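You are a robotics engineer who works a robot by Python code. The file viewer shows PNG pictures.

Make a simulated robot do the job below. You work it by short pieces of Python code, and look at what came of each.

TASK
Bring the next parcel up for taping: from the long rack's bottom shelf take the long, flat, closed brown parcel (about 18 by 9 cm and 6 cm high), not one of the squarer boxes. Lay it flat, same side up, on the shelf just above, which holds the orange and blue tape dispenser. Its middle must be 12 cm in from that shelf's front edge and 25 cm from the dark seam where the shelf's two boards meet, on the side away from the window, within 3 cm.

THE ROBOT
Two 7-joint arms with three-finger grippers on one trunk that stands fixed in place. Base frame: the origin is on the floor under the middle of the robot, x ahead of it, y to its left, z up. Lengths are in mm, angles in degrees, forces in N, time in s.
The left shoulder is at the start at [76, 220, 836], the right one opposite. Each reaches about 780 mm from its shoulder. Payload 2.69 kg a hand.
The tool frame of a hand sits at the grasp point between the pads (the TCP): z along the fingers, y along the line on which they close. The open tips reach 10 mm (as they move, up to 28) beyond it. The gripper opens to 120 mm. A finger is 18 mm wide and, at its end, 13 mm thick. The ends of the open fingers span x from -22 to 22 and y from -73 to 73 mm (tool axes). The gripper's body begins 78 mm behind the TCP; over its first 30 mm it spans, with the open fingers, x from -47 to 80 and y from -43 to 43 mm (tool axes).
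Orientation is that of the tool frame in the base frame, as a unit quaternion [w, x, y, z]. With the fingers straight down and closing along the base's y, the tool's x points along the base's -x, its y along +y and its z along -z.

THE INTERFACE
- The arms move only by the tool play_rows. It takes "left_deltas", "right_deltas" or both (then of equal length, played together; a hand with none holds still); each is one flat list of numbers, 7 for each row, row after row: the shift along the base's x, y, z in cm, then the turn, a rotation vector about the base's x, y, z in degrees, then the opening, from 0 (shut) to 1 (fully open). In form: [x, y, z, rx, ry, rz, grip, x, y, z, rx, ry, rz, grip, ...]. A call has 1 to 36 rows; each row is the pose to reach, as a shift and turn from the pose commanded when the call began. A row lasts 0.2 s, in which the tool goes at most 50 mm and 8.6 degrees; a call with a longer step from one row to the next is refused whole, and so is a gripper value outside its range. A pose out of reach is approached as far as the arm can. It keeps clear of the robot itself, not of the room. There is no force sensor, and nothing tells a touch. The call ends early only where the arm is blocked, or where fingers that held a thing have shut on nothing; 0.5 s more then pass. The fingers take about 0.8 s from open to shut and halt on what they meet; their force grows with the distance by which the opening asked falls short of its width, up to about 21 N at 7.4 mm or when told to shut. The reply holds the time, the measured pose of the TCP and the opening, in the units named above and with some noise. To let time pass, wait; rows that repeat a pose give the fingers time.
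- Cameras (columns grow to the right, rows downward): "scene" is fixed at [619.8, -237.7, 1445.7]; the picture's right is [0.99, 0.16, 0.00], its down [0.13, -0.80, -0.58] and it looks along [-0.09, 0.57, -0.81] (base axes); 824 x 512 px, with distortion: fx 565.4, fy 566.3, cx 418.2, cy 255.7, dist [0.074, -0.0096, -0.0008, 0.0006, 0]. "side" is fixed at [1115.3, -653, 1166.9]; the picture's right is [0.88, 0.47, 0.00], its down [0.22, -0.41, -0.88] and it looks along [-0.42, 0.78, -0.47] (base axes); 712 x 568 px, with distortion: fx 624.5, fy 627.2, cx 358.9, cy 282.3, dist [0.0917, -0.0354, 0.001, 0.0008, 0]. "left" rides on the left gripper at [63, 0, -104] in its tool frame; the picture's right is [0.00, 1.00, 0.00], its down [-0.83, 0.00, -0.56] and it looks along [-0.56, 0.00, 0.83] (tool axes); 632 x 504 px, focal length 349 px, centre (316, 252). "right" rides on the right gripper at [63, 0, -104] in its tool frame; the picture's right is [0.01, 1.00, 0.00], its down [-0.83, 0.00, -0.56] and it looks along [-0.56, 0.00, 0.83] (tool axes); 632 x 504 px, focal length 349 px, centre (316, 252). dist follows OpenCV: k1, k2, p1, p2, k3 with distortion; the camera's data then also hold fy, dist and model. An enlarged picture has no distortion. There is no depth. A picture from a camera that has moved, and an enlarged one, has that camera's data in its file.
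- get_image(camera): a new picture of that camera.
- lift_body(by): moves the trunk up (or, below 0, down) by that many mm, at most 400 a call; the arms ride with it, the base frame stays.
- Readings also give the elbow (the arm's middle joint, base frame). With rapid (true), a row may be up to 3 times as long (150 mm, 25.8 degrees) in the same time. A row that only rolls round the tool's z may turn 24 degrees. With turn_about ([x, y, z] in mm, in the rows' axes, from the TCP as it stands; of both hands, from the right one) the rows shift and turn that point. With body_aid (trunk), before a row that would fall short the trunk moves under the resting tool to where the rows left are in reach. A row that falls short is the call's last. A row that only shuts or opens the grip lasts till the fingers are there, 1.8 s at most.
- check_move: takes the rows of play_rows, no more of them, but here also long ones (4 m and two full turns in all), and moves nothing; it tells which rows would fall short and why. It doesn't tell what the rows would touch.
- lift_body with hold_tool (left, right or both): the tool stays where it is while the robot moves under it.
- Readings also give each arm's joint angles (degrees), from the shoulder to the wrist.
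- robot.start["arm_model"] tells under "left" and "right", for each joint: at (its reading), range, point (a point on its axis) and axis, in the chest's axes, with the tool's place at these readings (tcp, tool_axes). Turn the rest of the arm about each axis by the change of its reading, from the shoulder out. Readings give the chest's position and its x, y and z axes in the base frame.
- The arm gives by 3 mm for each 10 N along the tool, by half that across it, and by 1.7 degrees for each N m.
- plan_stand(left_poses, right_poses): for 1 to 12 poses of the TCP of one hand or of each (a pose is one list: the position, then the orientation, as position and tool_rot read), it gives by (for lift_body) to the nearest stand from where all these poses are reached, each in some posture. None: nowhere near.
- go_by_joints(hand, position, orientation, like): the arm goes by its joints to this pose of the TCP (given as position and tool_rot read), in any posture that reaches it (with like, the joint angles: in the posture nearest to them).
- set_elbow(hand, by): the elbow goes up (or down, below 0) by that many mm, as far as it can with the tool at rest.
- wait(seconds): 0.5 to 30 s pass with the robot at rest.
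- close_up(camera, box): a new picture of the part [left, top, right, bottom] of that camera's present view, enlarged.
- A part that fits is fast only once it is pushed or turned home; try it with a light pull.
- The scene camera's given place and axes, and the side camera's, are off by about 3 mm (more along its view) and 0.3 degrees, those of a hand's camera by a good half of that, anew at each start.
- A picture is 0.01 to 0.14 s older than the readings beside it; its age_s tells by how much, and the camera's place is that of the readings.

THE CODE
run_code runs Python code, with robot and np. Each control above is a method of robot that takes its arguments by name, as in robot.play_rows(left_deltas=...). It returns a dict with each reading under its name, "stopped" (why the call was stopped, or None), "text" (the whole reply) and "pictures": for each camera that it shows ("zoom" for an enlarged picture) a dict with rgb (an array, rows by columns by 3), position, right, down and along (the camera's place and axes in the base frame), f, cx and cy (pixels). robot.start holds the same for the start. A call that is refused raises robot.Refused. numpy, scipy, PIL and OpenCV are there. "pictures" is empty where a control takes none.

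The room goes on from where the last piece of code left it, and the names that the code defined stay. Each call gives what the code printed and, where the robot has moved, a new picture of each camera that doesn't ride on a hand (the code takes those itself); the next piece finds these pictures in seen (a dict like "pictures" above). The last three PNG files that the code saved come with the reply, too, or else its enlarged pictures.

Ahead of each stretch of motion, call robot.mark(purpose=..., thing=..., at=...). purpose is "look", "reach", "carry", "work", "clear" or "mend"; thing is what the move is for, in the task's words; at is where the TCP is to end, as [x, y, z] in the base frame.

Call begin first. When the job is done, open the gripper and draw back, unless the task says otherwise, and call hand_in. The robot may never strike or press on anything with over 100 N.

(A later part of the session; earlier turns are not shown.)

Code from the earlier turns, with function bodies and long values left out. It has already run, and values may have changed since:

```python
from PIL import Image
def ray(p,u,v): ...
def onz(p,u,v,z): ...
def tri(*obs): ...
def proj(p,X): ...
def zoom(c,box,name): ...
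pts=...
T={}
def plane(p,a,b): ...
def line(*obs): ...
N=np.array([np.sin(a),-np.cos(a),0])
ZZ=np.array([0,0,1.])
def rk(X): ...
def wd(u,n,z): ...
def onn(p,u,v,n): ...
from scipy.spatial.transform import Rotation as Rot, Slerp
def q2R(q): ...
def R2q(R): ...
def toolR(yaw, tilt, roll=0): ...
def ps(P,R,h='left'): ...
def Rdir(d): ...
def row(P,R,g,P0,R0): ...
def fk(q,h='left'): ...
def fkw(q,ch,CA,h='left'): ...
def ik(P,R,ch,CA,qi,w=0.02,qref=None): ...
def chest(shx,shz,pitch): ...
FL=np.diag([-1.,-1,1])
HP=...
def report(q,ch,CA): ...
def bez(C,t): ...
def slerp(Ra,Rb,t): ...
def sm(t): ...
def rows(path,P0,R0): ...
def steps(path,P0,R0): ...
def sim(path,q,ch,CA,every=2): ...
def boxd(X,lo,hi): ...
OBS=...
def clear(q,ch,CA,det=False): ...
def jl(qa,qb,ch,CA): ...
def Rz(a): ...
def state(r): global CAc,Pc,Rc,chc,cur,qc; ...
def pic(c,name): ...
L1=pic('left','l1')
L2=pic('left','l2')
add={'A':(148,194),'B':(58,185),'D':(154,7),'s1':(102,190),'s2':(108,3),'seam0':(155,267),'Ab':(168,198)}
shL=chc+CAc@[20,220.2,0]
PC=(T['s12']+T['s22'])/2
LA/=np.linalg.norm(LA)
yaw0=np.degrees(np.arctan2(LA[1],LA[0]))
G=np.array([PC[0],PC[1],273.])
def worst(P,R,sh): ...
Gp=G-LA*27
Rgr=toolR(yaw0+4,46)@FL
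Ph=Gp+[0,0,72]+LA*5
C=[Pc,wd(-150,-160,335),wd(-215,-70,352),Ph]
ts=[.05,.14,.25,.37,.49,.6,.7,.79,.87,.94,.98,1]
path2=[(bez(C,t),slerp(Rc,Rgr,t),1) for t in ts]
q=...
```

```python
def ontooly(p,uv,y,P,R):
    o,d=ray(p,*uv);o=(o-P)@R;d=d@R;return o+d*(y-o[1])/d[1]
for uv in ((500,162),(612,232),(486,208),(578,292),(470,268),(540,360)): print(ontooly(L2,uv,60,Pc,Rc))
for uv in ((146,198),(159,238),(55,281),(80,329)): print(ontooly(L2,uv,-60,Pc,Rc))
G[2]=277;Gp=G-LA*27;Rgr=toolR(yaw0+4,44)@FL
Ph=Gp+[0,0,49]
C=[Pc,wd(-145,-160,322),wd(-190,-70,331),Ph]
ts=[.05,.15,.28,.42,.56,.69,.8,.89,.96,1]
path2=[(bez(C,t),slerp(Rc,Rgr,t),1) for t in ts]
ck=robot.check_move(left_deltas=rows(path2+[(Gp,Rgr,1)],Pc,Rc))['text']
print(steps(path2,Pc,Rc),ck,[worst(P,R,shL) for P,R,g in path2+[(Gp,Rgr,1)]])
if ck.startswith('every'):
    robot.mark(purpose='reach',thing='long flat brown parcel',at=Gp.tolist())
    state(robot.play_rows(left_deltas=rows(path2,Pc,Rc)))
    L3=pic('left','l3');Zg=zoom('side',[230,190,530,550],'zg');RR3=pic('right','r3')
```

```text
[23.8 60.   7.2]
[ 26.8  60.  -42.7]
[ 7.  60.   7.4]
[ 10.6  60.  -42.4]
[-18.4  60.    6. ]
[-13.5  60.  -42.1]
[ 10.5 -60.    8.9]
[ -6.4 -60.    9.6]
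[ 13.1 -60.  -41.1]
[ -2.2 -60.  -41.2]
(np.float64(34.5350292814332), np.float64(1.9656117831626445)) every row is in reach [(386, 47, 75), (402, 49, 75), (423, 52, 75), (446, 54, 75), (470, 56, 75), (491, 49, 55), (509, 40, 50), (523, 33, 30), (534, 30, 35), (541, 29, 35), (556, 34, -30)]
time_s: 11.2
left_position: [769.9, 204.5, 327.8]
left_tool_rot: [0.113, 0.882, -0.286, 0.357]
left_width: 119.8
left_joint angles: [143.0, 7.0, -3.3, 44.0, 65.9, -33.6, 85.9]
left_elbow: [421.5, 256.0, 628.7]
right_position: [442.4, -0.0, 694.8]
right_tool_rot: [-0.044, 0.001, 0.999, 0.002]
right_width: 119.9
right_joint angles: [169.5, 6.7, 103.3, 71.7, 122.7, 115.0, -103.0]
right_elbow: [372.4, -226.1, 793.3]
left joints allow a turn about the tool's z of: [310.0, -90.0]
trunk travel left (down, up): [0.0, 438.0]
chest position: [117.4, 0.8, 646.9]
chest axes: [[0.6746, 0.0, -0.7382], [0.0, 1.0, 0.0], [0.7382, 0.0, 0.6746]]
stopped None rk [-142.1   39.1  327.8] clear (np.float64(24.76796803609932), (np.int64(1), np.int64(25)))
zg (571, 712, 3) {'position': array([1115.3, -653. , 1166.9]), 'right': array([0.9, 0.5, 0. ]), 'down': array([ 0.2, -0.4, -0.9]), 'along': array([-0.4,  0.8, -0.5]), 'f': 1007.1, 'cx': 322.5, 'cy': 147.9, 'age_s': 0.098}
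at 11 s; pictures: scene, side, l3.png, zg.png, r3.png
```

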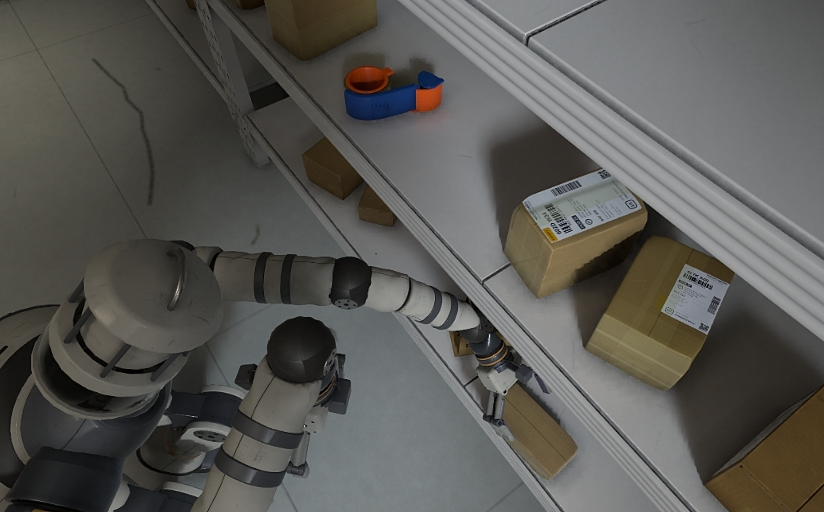

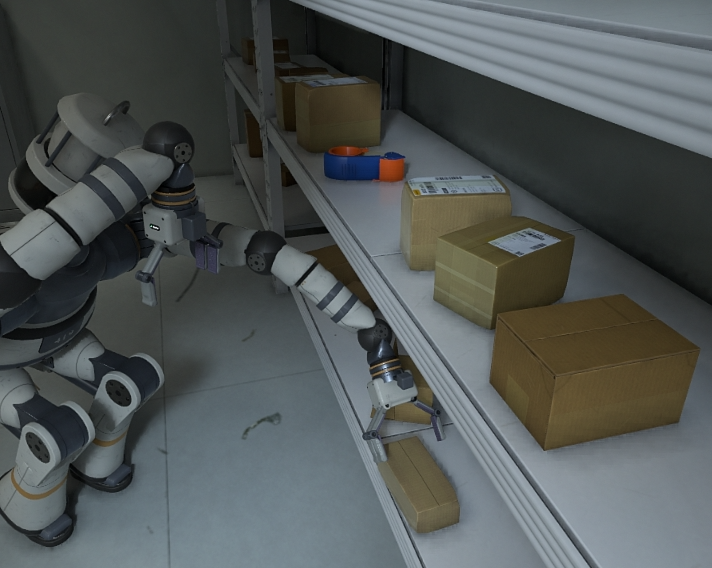

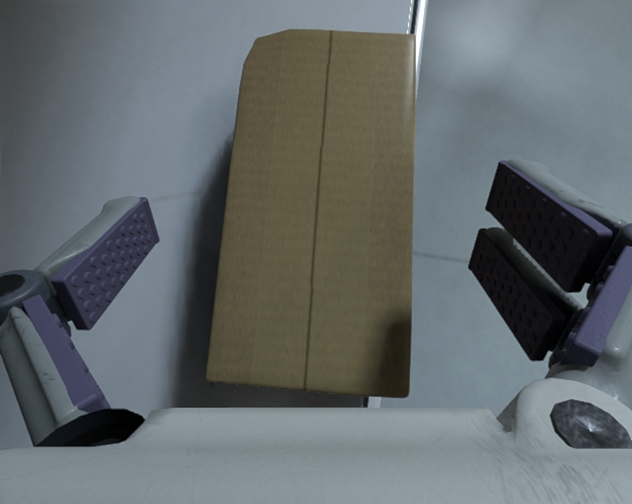

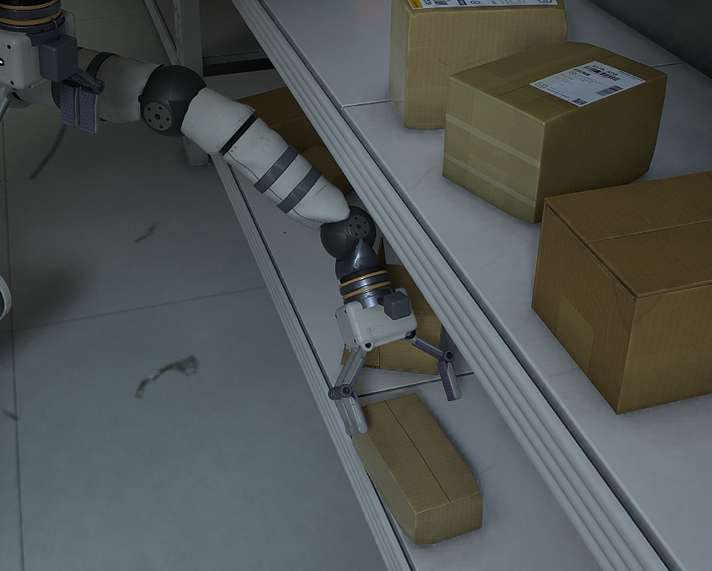

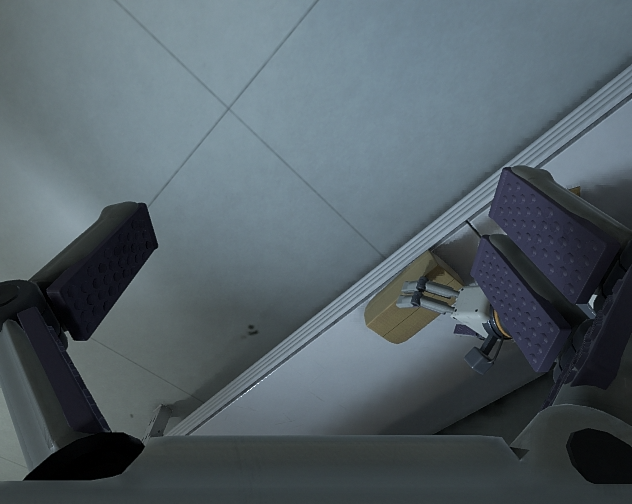

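```python
for k,uv,uv1 in (('A',(409,396),(148,194)),('B',(206,380),(58,185)),('D',(414,35),(154,7)),('s1',(305,390),(102,190)),('s2',(331,31),(108,3))):
    print(k,onz(L3,*uv,292),tri((L3,*uv),(L1,*uv1)),((onz(L3,*uv,292)-Gp)@Rgr))
yy=[((onz(L3,*uv,292)-Gp)@Rgr) for uv in ((221,250),(411,250))];print(yy)
assert abs(yy[0][1]+yy[1][1])<8
Pcmd,Rcmd=Ph,Rgr
Gq=Gp-[0,0,1]
path3=[(Gq+[0,0,h],Rgr,1) for h in (40,25,11,3,0)]+[(Gq,Rgr,0)]
robot.mark(purpose='reach',thing='long flat brown parcel',at=Gq.tolist())
state(robot.play_rows(left_deltas=rows(path3,Pcmd,Rcmd)));Pcmd=Gq
L4=pic('left','l4');Zh=zoom('side',[310,330,500,550],'zh');Zi=zoom('scene',[420,310,620,500],'zi')
```

```text
A [698.2 208.7 292. ] (array([696.9, 208.6, 288.3]), [0.1, 0.1]) [-33.2  38.3 -52.9]
B [753.2 273.6 292. ] (array([753.1, 273.3, 292.9]), [0.0, 0.0]) [-28.7 -46.5 -48.5]
D [830.6  99.1 292. ] (array([832.2,  97.2, 289.9]), [0.4, 0.4]) [90.2 49.3 66.2]
s1 [725.5 242.3 292. ] (array([725.3, 242.4, 290.6]), [0.1, 0.1]) [-31.5  -4.9 -51.3]
s2 [857.2 131.2 292. ] (array([858.9, 130.3, 291.1]), [0.8, 0.8]) [92.1  7.6 68.1]
[array([ 11.3, -42.8,  -9.9]), array([ 11.1,  42.2, -10.1])]
time_s: 13.8
left_position: [769.6, 203.9, 276.8]
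left_tool_rot: [0.113, 0.881, -0.285, 0.36]
left_width: 92.7
left_joint angles: [130.6, 6.8, -3.8, 28.9, 64.7, -35.1, 90.1]
left_elbow: [412.6, 257.4, 567.2]
right_position: [442.2, -0.1, 694.8]
right_tool_rot: [-0.044, 0.001, 0.999, 0.002]
right_width: 119.9
right_joint angles: [169.5, 6.6, 103.3, 71.7, 122.7, 115.0, -103.0]
right_elbow: [372.4, -226.1, 793.3]
left joints allow a turn about the tool's z of: [280.0, -80.0]
trunk travel left (down, up): [0.0, 438.0]
chest position: [117.2, 0.8, 646.9]
chest axes: [[0.6748, 0.0, -0.738], [0.0, 1.0, 0.0001], [0.738, 0.0, 0.6748]]
stopped None rk [-142.3   38.5  276.8] clear (np.float64(14.839125535141818), (np.int64(0), np.int64(0)))
zh (571, 712, 3) {'position': array([1115.3, -653. , 1166.9]), 'right': array([0.9, 0.5, 0. ]), 'down': array([ 0.2, -0.4, -0.9]), 'along': array([-0.4,  0.8, -0.5]), 'f': 1658.8, 'cx': 234.4, 'cy': -125.6, 'age_s': 0.085}
zi (511, 824, 3) {'position': array([ 619.8, -237.7, 1445.7]), 'right': array([1. , 0.2, 0. ]), 'down': array([ 0.1, -0.8, -0.6]), 'along': array([-0.1,  0.6, -0.8]), 'f': 1542.8, 'cx': 136.9, 'cy': -146.8, 'age_s': 0.066}
at 14 s; pictures: scene, side, l4.png, zh.png, zi.png
```

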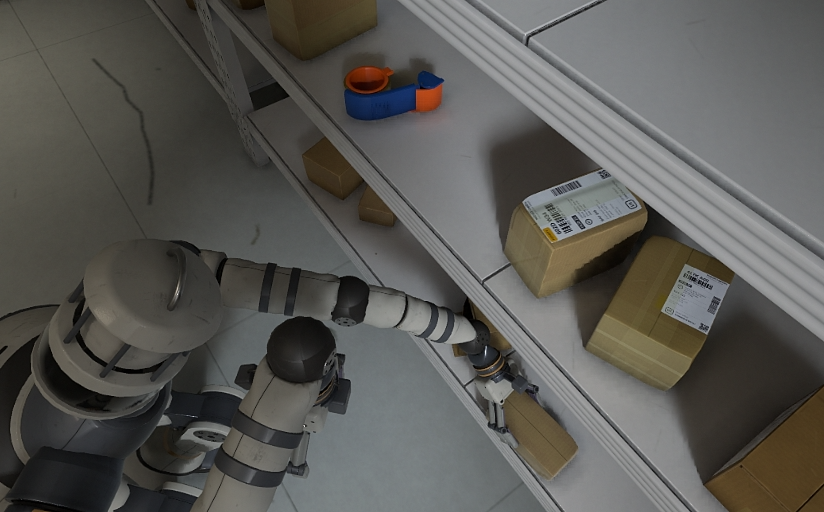

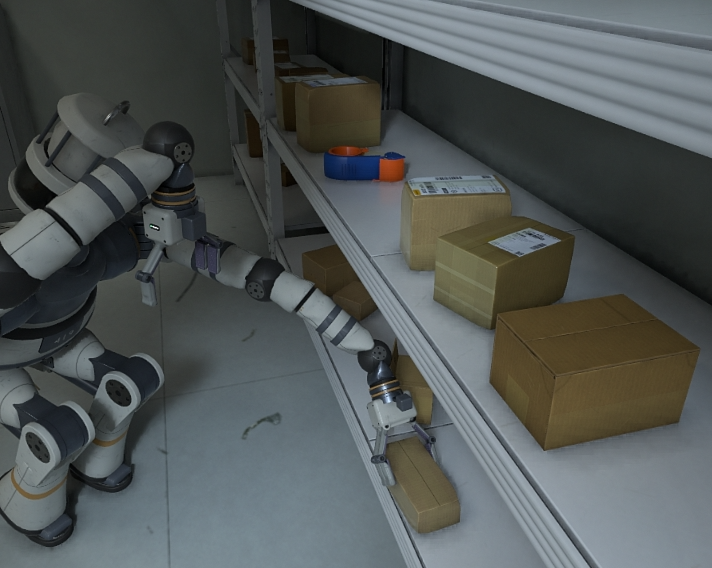

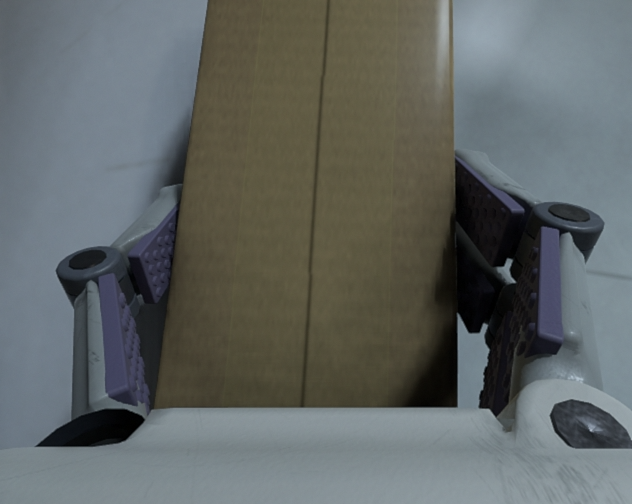

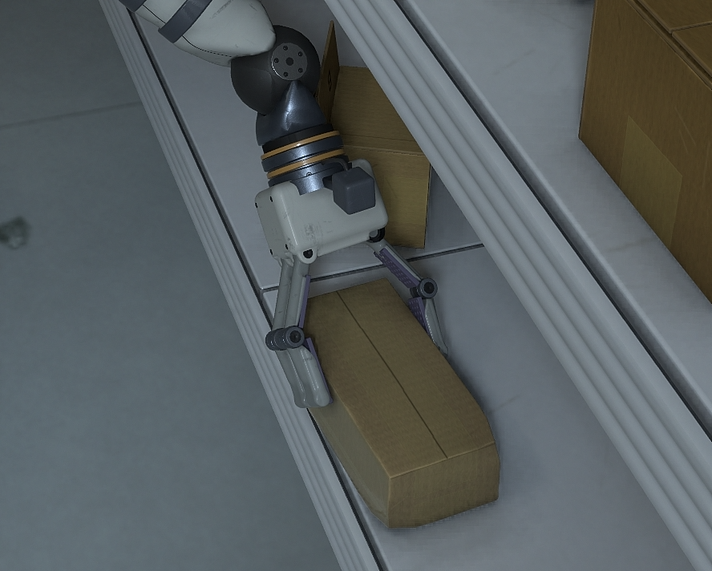

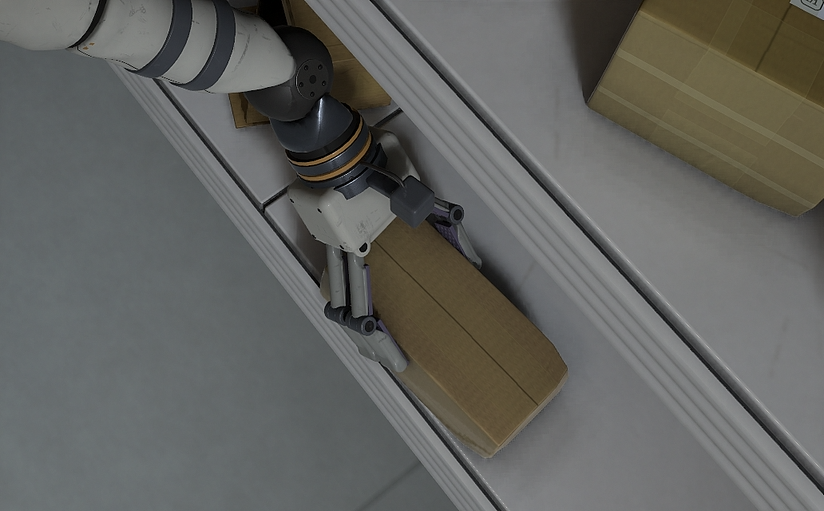

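```python
Pgrasp,Rgrasp=Pc.copy(),Rc.copy()
Pl=Gq+[0,0,30]-N*4
robot.mark(purpose='carry',thing='long flat brown parcel',at=Pl.tolist())
state(robot.play_rows(left_deltas=rows([(Gq+[0,0,4],Rgr,0),(Gq+[0,0,14],Rgr,0),(Gq+[0,0,25]-N*2,Rgr,0),(Pl,Rgr,0)],Pcmd,Rcmd)));Pcmd=Pl
L5=pic('left','l5');Zj=zoom('side',[310,330,500,550],'zj');Zk=zoom('scene',[420,310,620,500],'zk')
```

```text
time_s: 15.1
left_position: [764.7, 201.4, 306.6]
left_tool_rot: [0.112, 0.882, -0.286, 0.357]
left_width: 91.7
left_joint angles: [140.2, 7.4, -1.2, 42.7, 66.0, -31.9, 84.1]
left_elbow: [416.4, 256.7, 617.0]
right_position: [442.5, -0.0, 694.6]
right_tool_rot: [-0.044, 0.001, 0.999, 0.002]
right_width: 119.9
right_joint angles: [169.5, 6.6, 103.3, 71.7, 122.7, 115.0, -103.0]
right_elbow: [375.4, -225.9, 792.8]
left joints allow a turn about the tool's z of: [300.0, -90.0]
trunk travel left (down, up): [0.0, 438.0]
chest position: [117.5, 0.8, 646.9]
chest axes: [[0.6744, 0.0, -0.7383], [0.0, 1.0, 0.0], [0.7383, 0.0, 0.6744]]
stopped None rk [-140.6   33.3  306.6] clear (np.float64(39.221028069474855), (np.int64(1), np.int64(24)))
zj (571, 712, 3) {'position': array([1115.3, -653. , 1166.9]), 'right': array([0.9, 0.5, 0. ]), 'down': array([ 0.2, -0.4, -0.9]), 'along': array([-0.4,  0.8, -0.5]), 'f': 1658.8, 'cx': 234.4, 'cy': -125.6, 'age_s': 0.07}
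zk (511, 824, 3) {'position': array([ 619.8, -237.7, 1445.7]), 'right': array([1. , 0.2, 0. ]), 'down': array([ 0.1, -0.8, -0.6]), 'along': array([-0.1,  0.6, -0.8]), 'f': 1542.8, 'cx': 136.9, 'cy': -146.8, 'age_s': 0.118}
at 15 s; pictures: scene, side, l5.png, zj.png, zk.png
```

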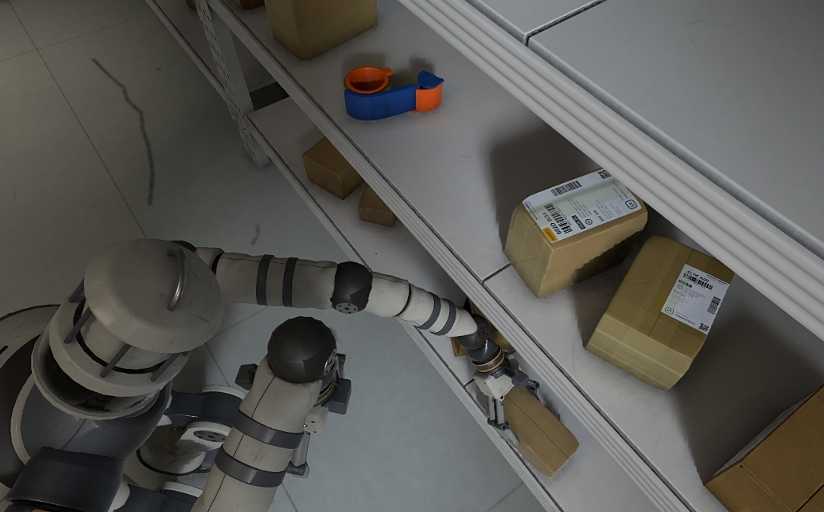

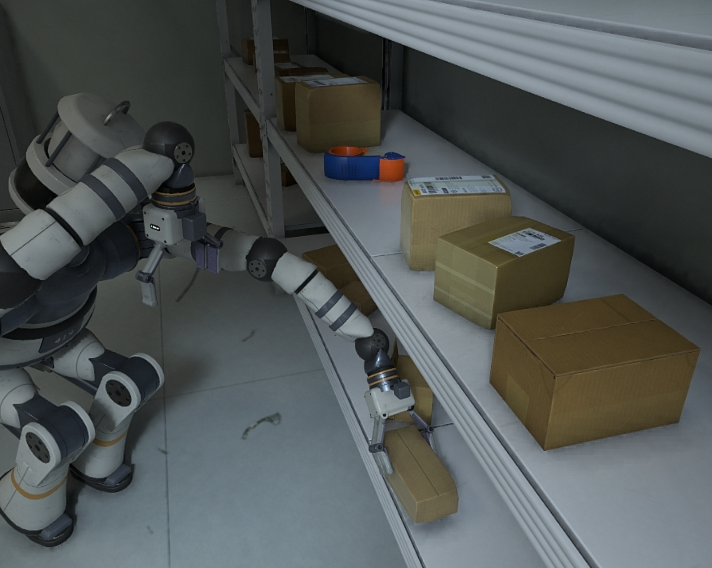

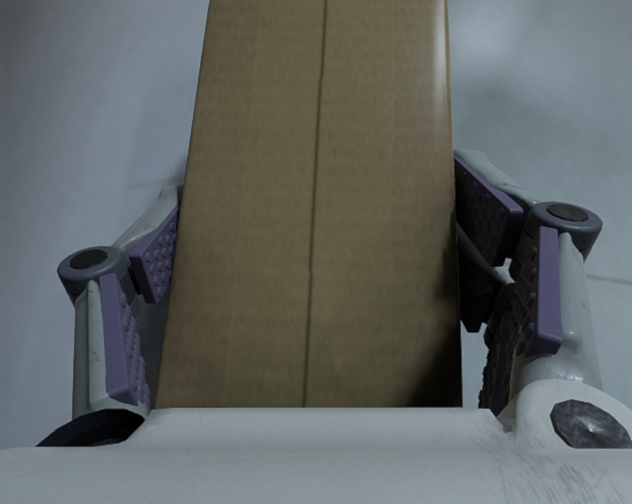

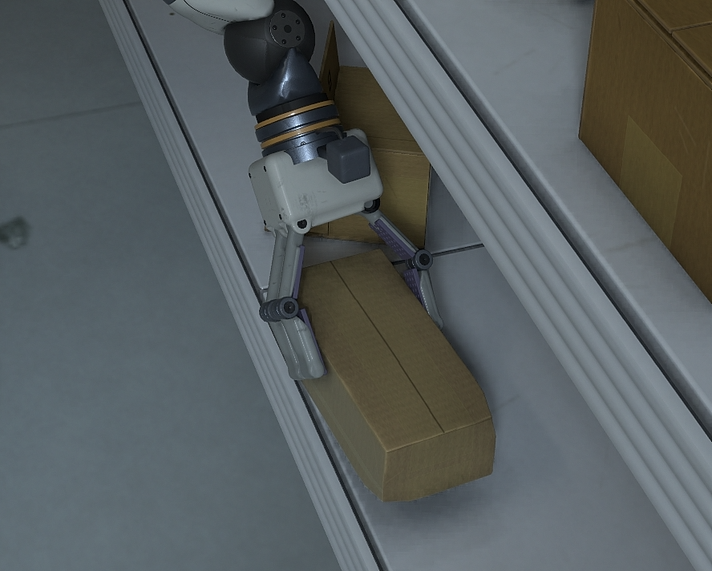

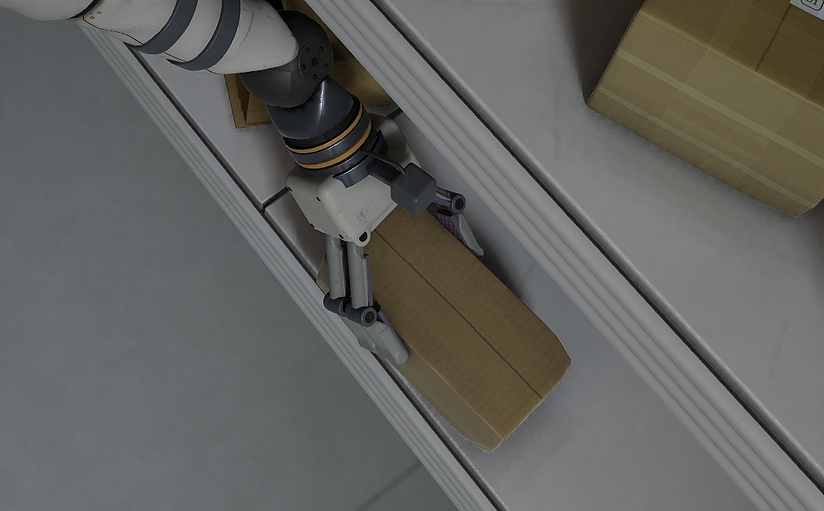

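```python
Pout=wd(-130,-140,355)
C=[Pcmd,wd(-150,-40,315),wd(-145,-115,325),Pout]
ts=[.04,.13,.26,.4,.54,.68,.81,.92,1]
path4=[(bez(C,t),Rgr,0) for t in ts]
print(steps(path4,Pcmd,Rcmd),robot.check_move(left_deltas=rows(path4,Pcmd,Rcmd))['text'],[worst(P,R,shL) for P,R,g in path4])
q=sim(path4,qc,chc,CAc,3)
for up in (300,400):
    qq=q
    for t in np.linspace(0,1,8)[1:]:
        c_,C_=chest(131-56*up*t/204,632+up*t,47.6-10.8*up*t/204);qq,e=ik(Pout+[0,0,up*t],Rgr,c_,C_,qq)
    print(up,qq,e)
    Rpl=Rz(84)@Rgr;Pa=Pout+[0,0,up]
    C2=[Pa,wd(60,-140,755),wd(250,-110,755),wd(250,83,740)]
    sim([(bez(C2,t),slerp(Rgr,Rpl,t),0) for t in np.linspace(0,1,16)[1:]],qq,c_,C_,3)
```

```text
(np.float64(29.552963924579437), np.float64(0.0)) every row is in reach [(537, 40, 30), (522, 39, 35), (501, 42, 45), (479, 47, 60), (458, 49, 70), (439, 47, 70), (422, 46, 75), (409, 45, 75), (400, 44, 75)]
2 [149.8  10.9  11.9  65.9  74.5 -17.9  63.2] 0.0 tcp [728.7 158.2 313.6] rk [-145.8  -22.7  313.6] hand nmax 54 zmin 291 wrist [  5.5 -47.  472.1] elbow [417.4 270.2 665.7] n -164 dir [ 0.6 -0.4 -0.7]
5 [160.9   2.1   7.3  89.2 124.1 -21.3  22.3] 0.0 tcp [669.1 105.3 331.7] rk [-141.2 -102.3  331.7] hand nmax -25 zmin 309 wrist [  10.  -126.6  490.3] elbow [409.4 228.2 721.7] n -199 dir [ 0.6 -0.4 -0.7]
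8 [168.4  -4.2   4.8 101.  134.8 -27.   18.1] 0.0 tcp [634.5  86.6 355. ] rk [-130. -140.  355.] hand nmax -63 zmin 333 wrist [  21.2 -164.3  513.5] elbow [394.6 197.3 756.8] n -232 dir [ 0.6 -0.4 -0.7]
300 [136.   16.8  35.5  75.  106.7   4.8  18.8] 0.0254245830892379
2 [162.6  -0.1   0.  109.  146.3 -24.2  17.3] 0.0 tcp [558.4 169.6 703.7] rk [ -17.5 -135.3  703.7] hand nmax -60 zmin 681 wrist [ 120.2 -202.3  862.2] elbow [ 287.3  220.  1101.2] n -292 dir [ 0.7 -0.2 -0.7]
5 [170.  -12.9 -17.4 126.7 146.  -37.7  38. ] 0.0 tcp [498.4 255.7 732.4] rk [  85.8 -117.1  732.4] hand nmax -48 zmin 710 wrist [ 198.4 -221.   891. ] elbow [ 258.9  163.4 1127.3] n -352 dir [ 0.7 -0.  -0.7]
8 [169.9 -13.1 -28.4 131.4 147.3 -38.5  46.7] 0.0 tcp [465.4 342.9 745.4] rk [171.  -78.9 745.4] hand nmax -22 zmin 723 wrist [ 248.7 -210.9  903.9] elbow [ 258.3  167.2 1129.1] n -350 dir [ 0.7  0.2 -0.7]
11 [166.7  -6.5 -33.8 122.5 151.  -28.   52.1] 0.0 tcp [470.3 429.4 746.5] rk [228.7 -14.3 746.5] hand nmax 25 zmin 724 wrist [ 265.  -163.2  905.1] elbow [ 271.1  202.7 1121.2] n -315 dir [ 0.6  0.4 -0.7]
14 [158.3   2.9 -33.5  96.6 155.4  -5.4  58.8] 0.0 tcp [524.2 513.2 740. ] rk [250.  83. 740.] hand nmax 110 zmin 718 wrist [241.7 -70.  898.5] elbow [ 295.7  250.5 1085.7] n -264 dir [ 0.5  0.5 -0.7]
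400 [133.5  -4.5   2.1  63.9  80.2 -20.8  76.7] 0.01110638748839165
2 [144.8 -13.3 -12.8  98.1 137.2 -33.3  40.6] 0.0 tcp [558.4 169.6 754.9] rk [ -17.5 -135.3  754.9] hand nmax -60 zmin 732 wrist [ 120.3 -202.3  913.4] elbow [ 284.9  159.5 1143.3] n -336 dir [ 0.7 -0.2 -0.7]
5 [146.7 -14.6 -19.8 115.3 153.8 -42.7  37.2] 0.0 tcp [498.4 255.7 754. ] rk [  85.8 -117.1  754. ] hand nmax -48 zmin 732 wrist [ 198.4 -221.   912.6] elbow [ 280.   156.  1152.5] n -342 dir [ 0.7 -0.  -0.7]
8 [145.3  -9.9 -25.3 119.7 161.7 -43.5  39.2] 0.0 tcp [465.4 342.9 751.8] rk [171.  -78.9 751.8] hand nmax -22 zmin 729 wrist [ 248.7 -210.9  910.3] elbow [ 286.5  181.9 1149.1] n -319 dir [ 0.7  0.2 -0.7]
11 [140.7  -6.  -32.1 110.5 164.  -33.7  50.2] 0.0 tcp [470.3 429.4 747.3] rk [228.7 -14.3 747.3] hand nmax 25 zmin 725 wrist [ 265.  -163.2  905.9] elbow [ 296.5  204.7 1129.8] n -296 dir [ 0.6  0.4 -0.7]
14 [132.9   2.7 -33.9  82.5 164.   -8.2  61.3] 0.0 tcp [524.2 513.2 740. ] rk [250.  83. 740.] hand nmax 110 zmin 718 wrist [241.7 -70.  898.5] elbow [ 306.   250.  1091.9] n -257 dir [ 0.5  0.5 -0.7]
at 15 s; pictures: scene, side
```

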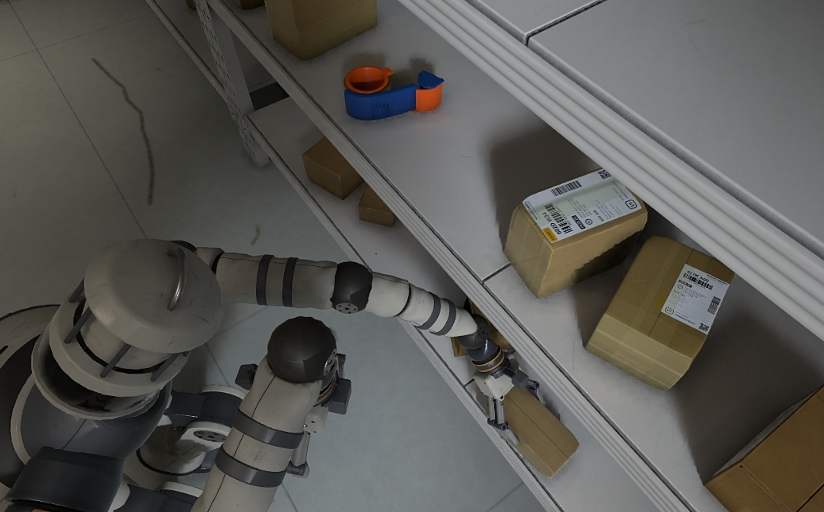

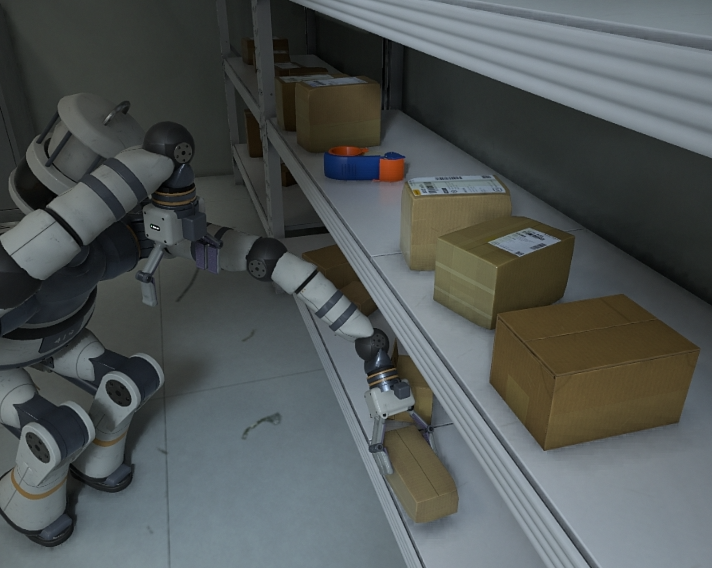

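```python
Pout=wd(-122,-140,348)
C=[Pcmd,wd(-150,-40,315),wd(-142,-115,322),Pout]
path4=[(bez(C,t),Rgr,0) for t in ts]
ck=robot.check_move(left_deltas=rows(path4,Pcmd,Rcmd))['text'];print(ck,[worst(P,R,shL)[1] for P,R,g in path4])
assert ck.startswith('every')
robot.mark(purpose='carry',thing='long flat brown parcel',at=Pout.tolist())
state(robot.play_rows(left_deltas=rows(path4,Pcmd,Rcmd)));Pcmd=Pout
L6=pic('left','l6')
```

```text
every row is in reach [40, 39, 42, 47, 49, 47, 45, 44, 43]
time_s: 17.3
left_position: [629.2, 92.3, 349.4]
left_tool_rot: [0.113, 0.883, -0.286, 0.356]
left_width: 91.7
left_joint angles: [167.5, -1.1, 6.6, 101.7, 137.7, -26.0, 11.8]
left_elbow: [396.2, 212.9, 752.7]
right_position: [442.5, -0.0, 694.6]
right_tool_rot: [-0.044, 0.001, 0.999, 0.002]
right_width: 119.9
right_joint angles: [169.6, 6.6, 103.3, 71.6, 122.7, 115.0, -103.0]
right_elbow: [375.4, -225.9, 792.8]
left joints allow a turn about the tool's z of: [210.0, -200.0]
trunk travel left (down, up): [0.0, 438.0]
chest position: [117.5, 0.8, 646.6]
chest axes: [[0.6746, 0.0, -0.7382], [0.0, 1.0, 0.0], [0.7382, 0.0, 0.6746]]
stopped None rk [-122.2 -139.7  349.4] clear (np.float64(99.4592835387081), (np.int64(0), np.int64(0)))
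at 17 s; pictures: scene, side, l6.png
```

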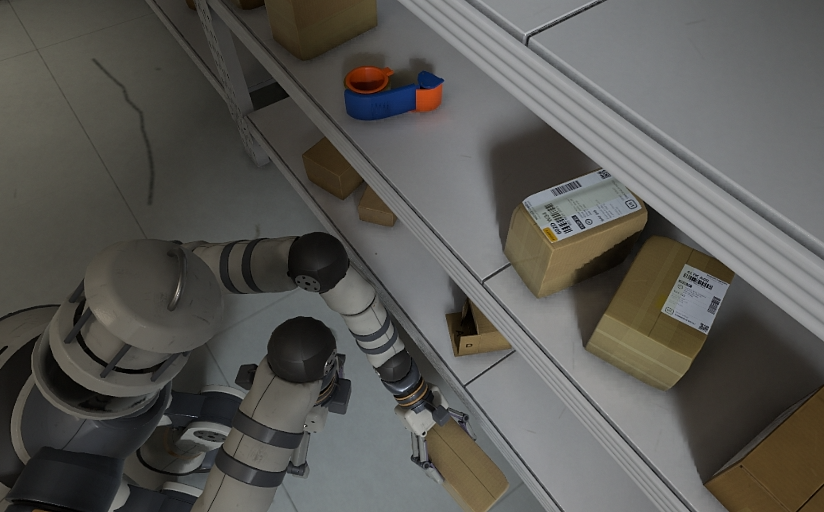

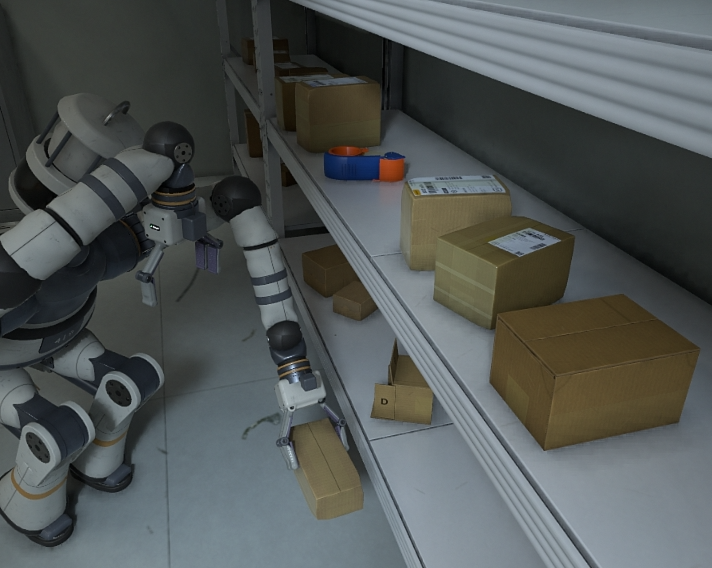

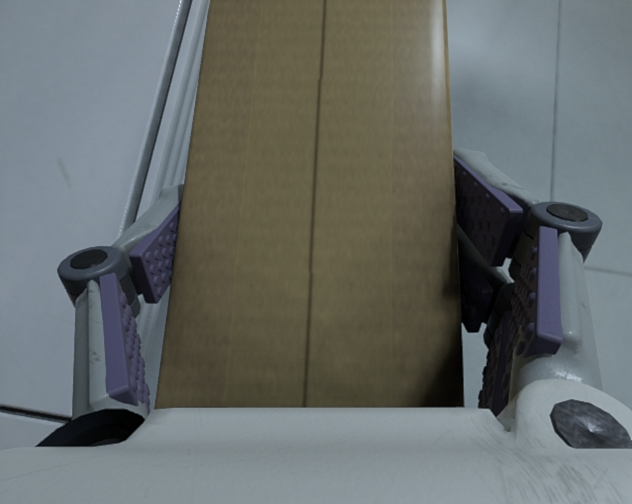

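```python
robot.mark(purpose='carry',thing='long flat brown parcel',at=(Pout+[0,0,400]).tolist())
state(robot.lift_body(by=400))
L7=pic('left','l7');RR7=pic('right','r7')
```

```text
time_s: 22.7
left_position: [628.1, 91.8, 746.5]
left_tool_rot: [0.115, 0.882, -0.285, 0.356]
left_width: 91.7
left_joint angles: [112.9, 21.9, 50.1, 69.6, 98.5, 13.5, 14.6]
left_elbow: [309.1, 308.1, 1043.8]
right_position: [443.3, 0.2, 1092.3]
right_tool_rot: [-0.045, 0.0, 0.999, 0.001]
right_width: 119.9
right_joint angles: [144.6, -11.1, 71.0, 26.8, 133.4, 115.1, -139.4]
right_elbow: [260.6, -137.7, 1198.8]
trunk travel left (down, up): [-400.0, 38.0]
chest position: [11.5, 0.0, 1041.2]
chest axes: [[0.9539, 0.0, -0.3002], [0.0, 1.0, 0.0], [0.3002, 0.0, 0.9539]]
stopped None rk [-121.8 -140.9  746.5] clear (np.float64(75.64200172969119), (np.int64(1), np.int64(0)))
at 23 s; pictures: scene, side, l7.png, r7.png
```

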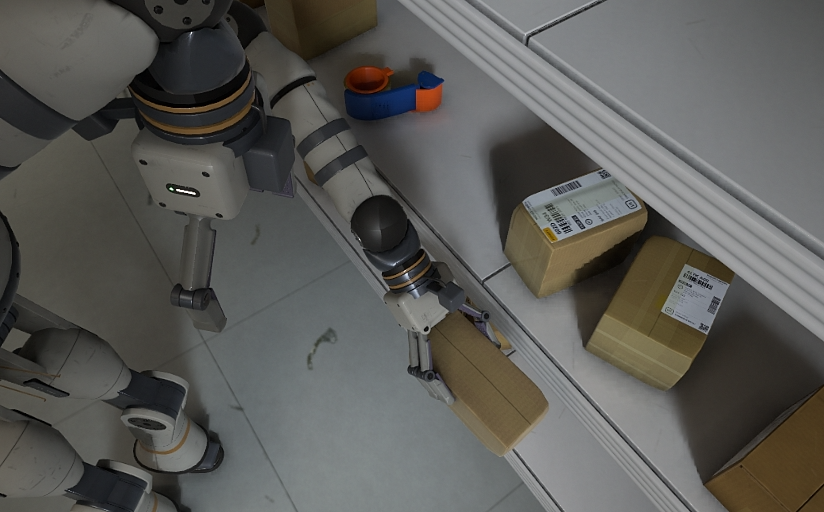

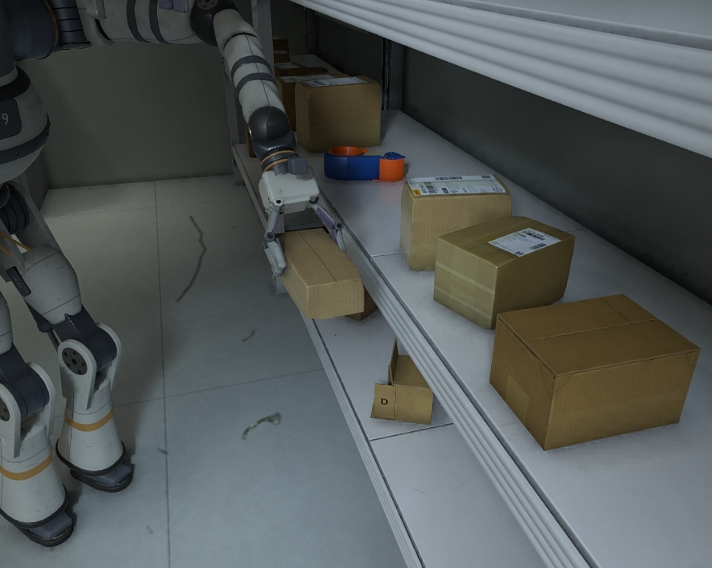

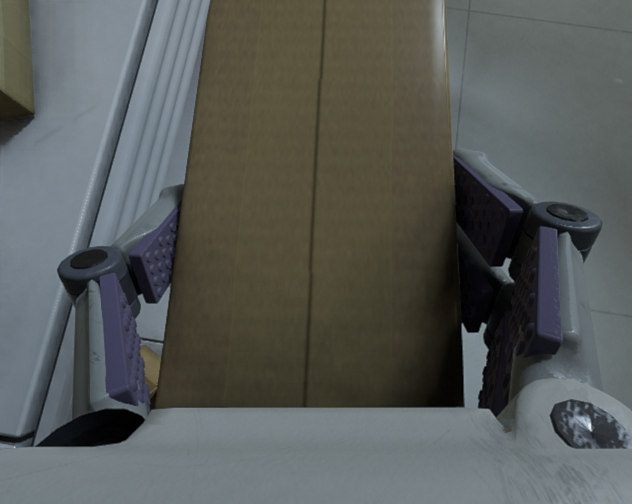

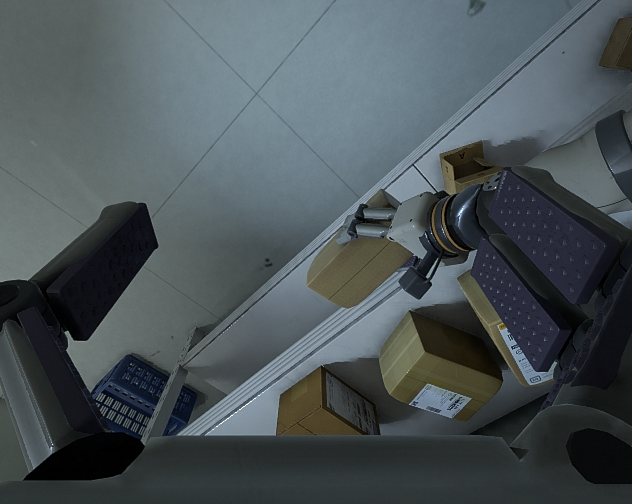

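```python
Zl=zoom('scene',[390,295,570,465],'zl');Zm=zoom('side',[250,205,385,330],'zm');Zn=zoom('right',[295,185,435,315],'zn')
```

```text
zl (511, 824, 3) {'position': array([ 619.8, -237.7, 1445.7]), 'right': array([1. , 0.2, 0. ]), 'down': array([ 0.1, -0.8, -0.6]), 'along': array([-0.1,  0.6, -0.8]), 'f': 1718.7, 'cx': 225.4, 'cy': -118.8, 'age_s': 0.065}
zm (571, 712, 3) {'position': array([1115.3, -653. , 1166.9]), 'right': array([0.9, 0.5, 0. ]), 'down': array([ 0.2, -0.4, -0.9]), 'along': array([-0.4,  0.8, -0.5]), 'f': 2866.8, 'cx': 545.4, 'cy': 352.9, 'age_s': 0.083}
zn (504, 632, 3) {'position': array([ 390.1,   -1. , 1203.2]), 'right': array([-0.,  1.,  0.]), 'down': array([0.9, 0. , 0.5]), 'along': array([ 0.5,  0. , -0.9]), 'f': 1353.9, 'cx': 126.0, 'cy': 259.8, 'age_s': 0.022}
at 23 s; pictures: zl.png, zm.png, zn.png
```

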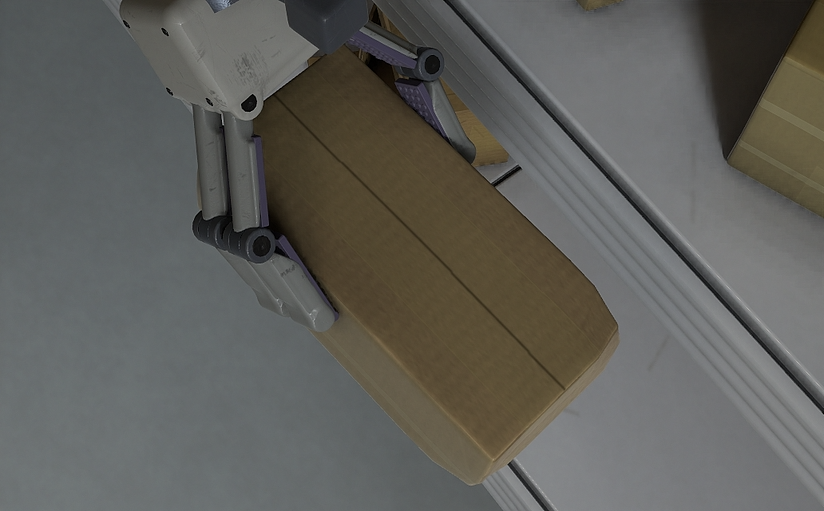

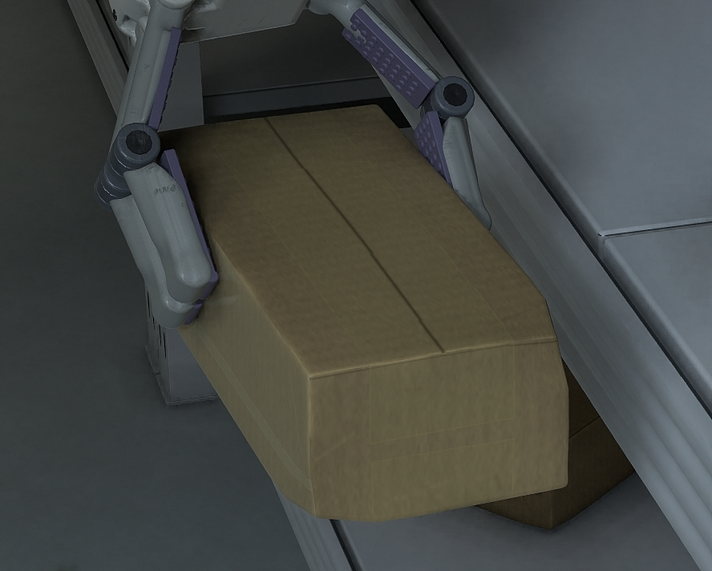

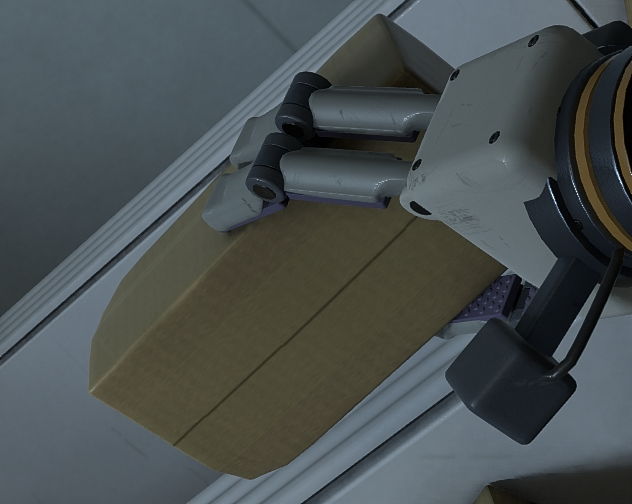

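```python
H={}
for k,o in {'s2':[(Zl,566,390),(Zm,443,352),(Zn,174,445)],'D':[(Zl,492,459),(Zm,309,378),(Zn,90,391)],'C':[(Zl,618,326),(Zm,555,337),(Zn,252,478)],'B':[(Zl,346,46),(Zm,379,105)],'Db':[(Zl,476,485),(Zm,314,516)]}.items():
    H[k],e=tri(*o);print(k,H[k],H[k]-Pc,e)
H['s1']=onz(Zm,265,117,H['B'][2]+1);print(H['s1'],H['s1']-Pc)
la=H['s2']-H['s1'];yawp=np.degrees(np.arctan2(la[1],la[0]));print(yawp,np.linalg.norm(la))
cen=(H['s1']+H['s2'])/2-Pc;cen[2]=0;print(cen)
turn=44.9-yawp;Rcmd=Rgr;Pcmd=Pc.copy()
Rpl=Rz(turn)@Rgr;Ppl=wd(250,110,0)-Rz(turn)@cen;Ppl[2]=669+(276.8-234);print(Ppl,rk(Ppl))
Phov=Ppl+[0,0,22]
C2=[Pcmd,wd(70,-140,752),wd(255,-120,755),Phov]
ts=np.r_[.015,.055,np.linspace(.115,.895,13),.95,.985,1]
path5=[(bez(C2,t),slerp(Rgr,Rpl,np.clip(t/0.92,0,1)),0) for t in ts]
print(steps(path5,Pcmd,Rcmd),robot.check_move(left_deltas=rows(path5+[(Ppl,Rpl,0)],Pcmd,Rcmd))['text'])
lu=la/np.linalg.norm(la);lv=np.cross(ZZ,lu)
PB=np.array([cen+lu*a+lv*b+[0,0,c] for a in(-92,0,92) for b in(-47,47) for c in(-44,16)])@Rgr
shH=chc+CAc@[20,220.2,0]
for P,R,g in path5:
    X=rk(P+PB@R.T);print(rk(P),[round(boxd(X,*OBS[i]).min()) for i in (1,3,5)],worst(P,R,shH))
sim(path5,qc,chc,CAc,3)
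```

```text
s2 [718.8  20.3 755.8] [ 90.7 -71.5   9.3] [1.1, 1.1, 2.1]
D [691.6 -13.3 756.3] [  63.5 -105.1    9.8] [1.4, 1.5, 2.4]
C [739.7  53.5 750.6] [111.6 -38.3   4.1] [1.3, 0.7, 1.9]
B [609.9 161.  762.9] [-18.2  69.2  16.4] [0.2, 0.2]
Db [688.7  -9.1 703.5] [  60.6 -100.9  -43. ] [1.3, 1.3]
[581.1 130.6 763.9] [-47.   38.8  17.4]
-38.684961572346765 176.62886006487682
[ 21.8 -16.4   0. ]
[524.6 512.4 711.8] [249.1  82.7 711.8]
(np.float64(36.279296741450594), np.float64(5.905459241524512)) every row is in reach
[-113.2 -140.8  746.7] [66, 142, 441] (484, 135, 60)
[ -90.2 -140.5  747.4] [60, 134, 419] (463, 127, 65)
[ -56.2 -139.6  748.3] [51, 124, 386] (434, 118, 65)
[ -20.  -137.6  749.1] [43, 95, 352] (404, 113, 65)
[  15.2 -134.4  749.8] [36, 80, 321] (379, 111, 65)
[  49.1 -129.7  750.2] [32, 68, 293] (357, 110, 65)
[  81.4 -123.2  750.5] [32, 54, 267] (340, 112, 65)
[ 111.7 -114.7  750.5] [32, 56, 244] (327, 114, 60)
[ 139.9 -103.8  750.1] [32, 83, 222] (320, 116, 60)
[165.5 -90.4 749.4] [31, 70, 200] (318, 119, 55)
[188.2 -74.2 748.4] [30, 77, 169] (322, 120, 55)
[207.8 -54.8 746.9] [29, 99, 142] (332, 121, 50)
[224. -32. 745.] [27, 125, 118] (348, 121, 50)
[236.5  -5.6 742.6] [24, 149, 100] (370, 113, 40)
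[244.9  24.7 739.7] [21, 169, 88] (399, 101, 40)
[248.6  53.7 736.8] [19, 178, 84] (426, 89, 35)
[249.3  73.7 734.7] [17, 178, 83] (445, 81, 20)
[249.1  82.7 733.8] [16, 178, 83] (453, 78, 20)
2 [109.7  37.4  61.   90.9  49.4  28.1  58.8] 0.0 tcp [582.7 139.2 748.3] rk [ -56.2 -139.5  748.3] hand nmax -63 zmin 726 wrist [  88.2 -190.8  906.8] elbow [ 277.2  377.5 1031. ] n -188 dir [ 0.6 -0.3 -0.7]
5 [106.1  54.5  65.7 113.   30.6  48.3  80.3] 0.0 tcp [515.4 220.8 750.2] rk [  49.1 -129.7  750.2] hand nmax -58 zmin 728 wrist [ 171.  -222.4  908.8] elbow [ 220.1  442.5 1018.9] n -182 dir [ 0.7 -0.1 -0.7]
8 [104.5  66.2  65.7 122.5  25.2  60.5  91.7] 0.0 tcp [469.6 303.3 750.1] rk [ 139.9 -103.8  750.1] hand nmax -43 zmin 728 wrist [ 227.8 -229.3  908.7] elbow [ 170.9  476.2 1016.2] n -193 dir [ 0.7  0.1 -0.7]
11 [104.   71.7  66.2 119.5  26.6  66.2  98.8] 0.0 tcp [456.4 386.  746.9] rk [207.8 -54.8 746.9] hand nmax -11 zmin 724 wrist [ 253.4 -201.1  905.5] elbow [ 145.6  488.6 1016.7] n -203 dir [ 0.6  0.3 -0.7]
14 [103.4  67.3  68.  101.3  34.4  66.4 102.2] 0.0 tcp [486.6 468.4 739.7] rk [244.9  24.7 739.7] hand nmax 48 zmin 717 wrist [ 243.8 -128.5  898.2] elbow [ 166.   478.7 1014.8] n -195 dir [ 0.5  0.5 -0.7]
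17 [102.3  62.3  68.6  84.5  39.7  58.1  95.9] 0.0 tcp [524.6 512.4 733.8] rk [249.1  82.7 733.8] hand nmax 109 zmin 711 wrist [242.  -70.3 892.3] elbow [ 187.5  465.9 1010.6] n -189 dir [ 0.5  0.5 -0.7]
at 23 s; pictures: scene, side
```

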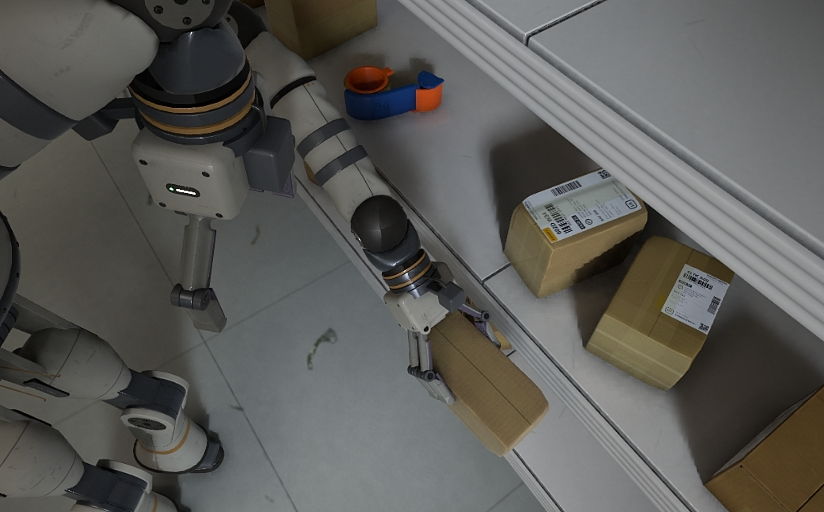

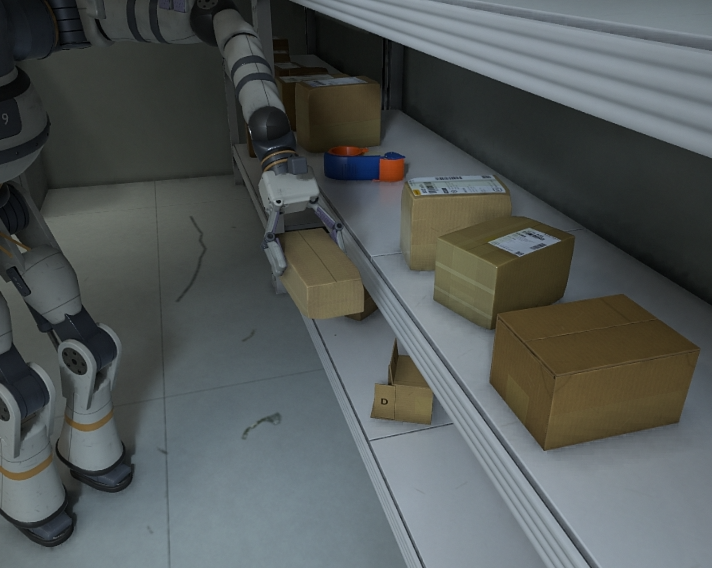

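```python
Rpl=Rz(turn)@toolR(yaw0+4,46.3)@FL
Ppl[2]=713;Phov=Ppl+[0,0,18]
C2=[Pcmd,wd(70,-145,752),wd(255,-125,757),Phov]
path5=[(bez(C2,t),slerp(Rgr,Rpl,np.clip(t/0.95,0,1)),0) for t in ts]
ck=robot.check_move(left_deltas=rows(path5+[(Ppl,Rpl,0)],Pcmd,Rcmd))['text'];print(ck);assert ck.startswith('every')
robot.mark(purpose='carry',thing='long flat brown parcel',at=Ppl.tolist())
state(robot.play_rows(left_deltas=rows(path5,Pcmd,Rcmd)));Pcmd,Rcmd=Phov,Rpl
print(Phov,Rot.from_matrix(Rc@Rpl.T).as_rotvec(degrees=True))
L8=pic('left','l8');Zo=zoom('scene',[360,80,540,230],'zo');Zp=zoom('side',[310,130,470,260],'zp')
```

```text
every row is in reach
time_s: 27.1
left_position: [524.2, 512.0, 734.4]
left_tool_rot: [-0.159, 0.841, 0.372, 0.358]
left_width: 90.1
left_joint angles: [107.2, 60.9, 59.9, 85.3, 37.8, 57.0, 101.9]
left_elbow: [195.1, 462.8, 1020.8]
right_position: [442.5, -0.9, 1095.1]
right_tool_rot: [-0.043, 0.001, 0.999, 0.001]
right_width: 119.9
right_joint angles: [144.8, -11.0, 71.2, 26.9, 133.3, 115.2, -139.3]
right_elbow: [260.1, -137.7, 1197.3]
left joints allow a turn about the tool's z of: [360.0, -80.0]
trunk travel left (down, up): [-400.0, 38.0]
chest position: [11.2, 0.0, 1041.2]
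chest axes: [[0.954, 0.0, -0.2999], [0.0, 1.0, 0.0], [0.2999, 0.0, 0.954]]
stopped None rk [249.2  82.2 734.4] clear (np.float64(40.61946702905584), (np.int64(1), np.int64(1)))
[524.6 512.4 731. ] [-0.1  0.2  0.1]
zo (511, 824, 3) {'position': array([ 619.8, -237.7, 1445.7]), 'right': array([1. , 0.2, 0. ]), 'down': array([ 0.1, -0.8, -0.6]), 'along': array([-0.1,  0.6, -0.8]), 'f': 1946.1, 'cx': 303.2, 'cy': 599.0, 'age_s': 0.117}
zp (571, 712, 3) {'position': array([1115.3, -653. , 1166.9]), 'right': array([0.9, 0.5, 0. ]), 'down': array([ 0.2, -0.4, -0.9]), 'along': array([-0.4,  0.8, -0.5]), 'f': 2769.5, 'cx': 218.7, 'cy': 669.2, 'age_s': 0.069}
at 27 s; pictures: scene, side, l8.png, zo.png, zp.png
```

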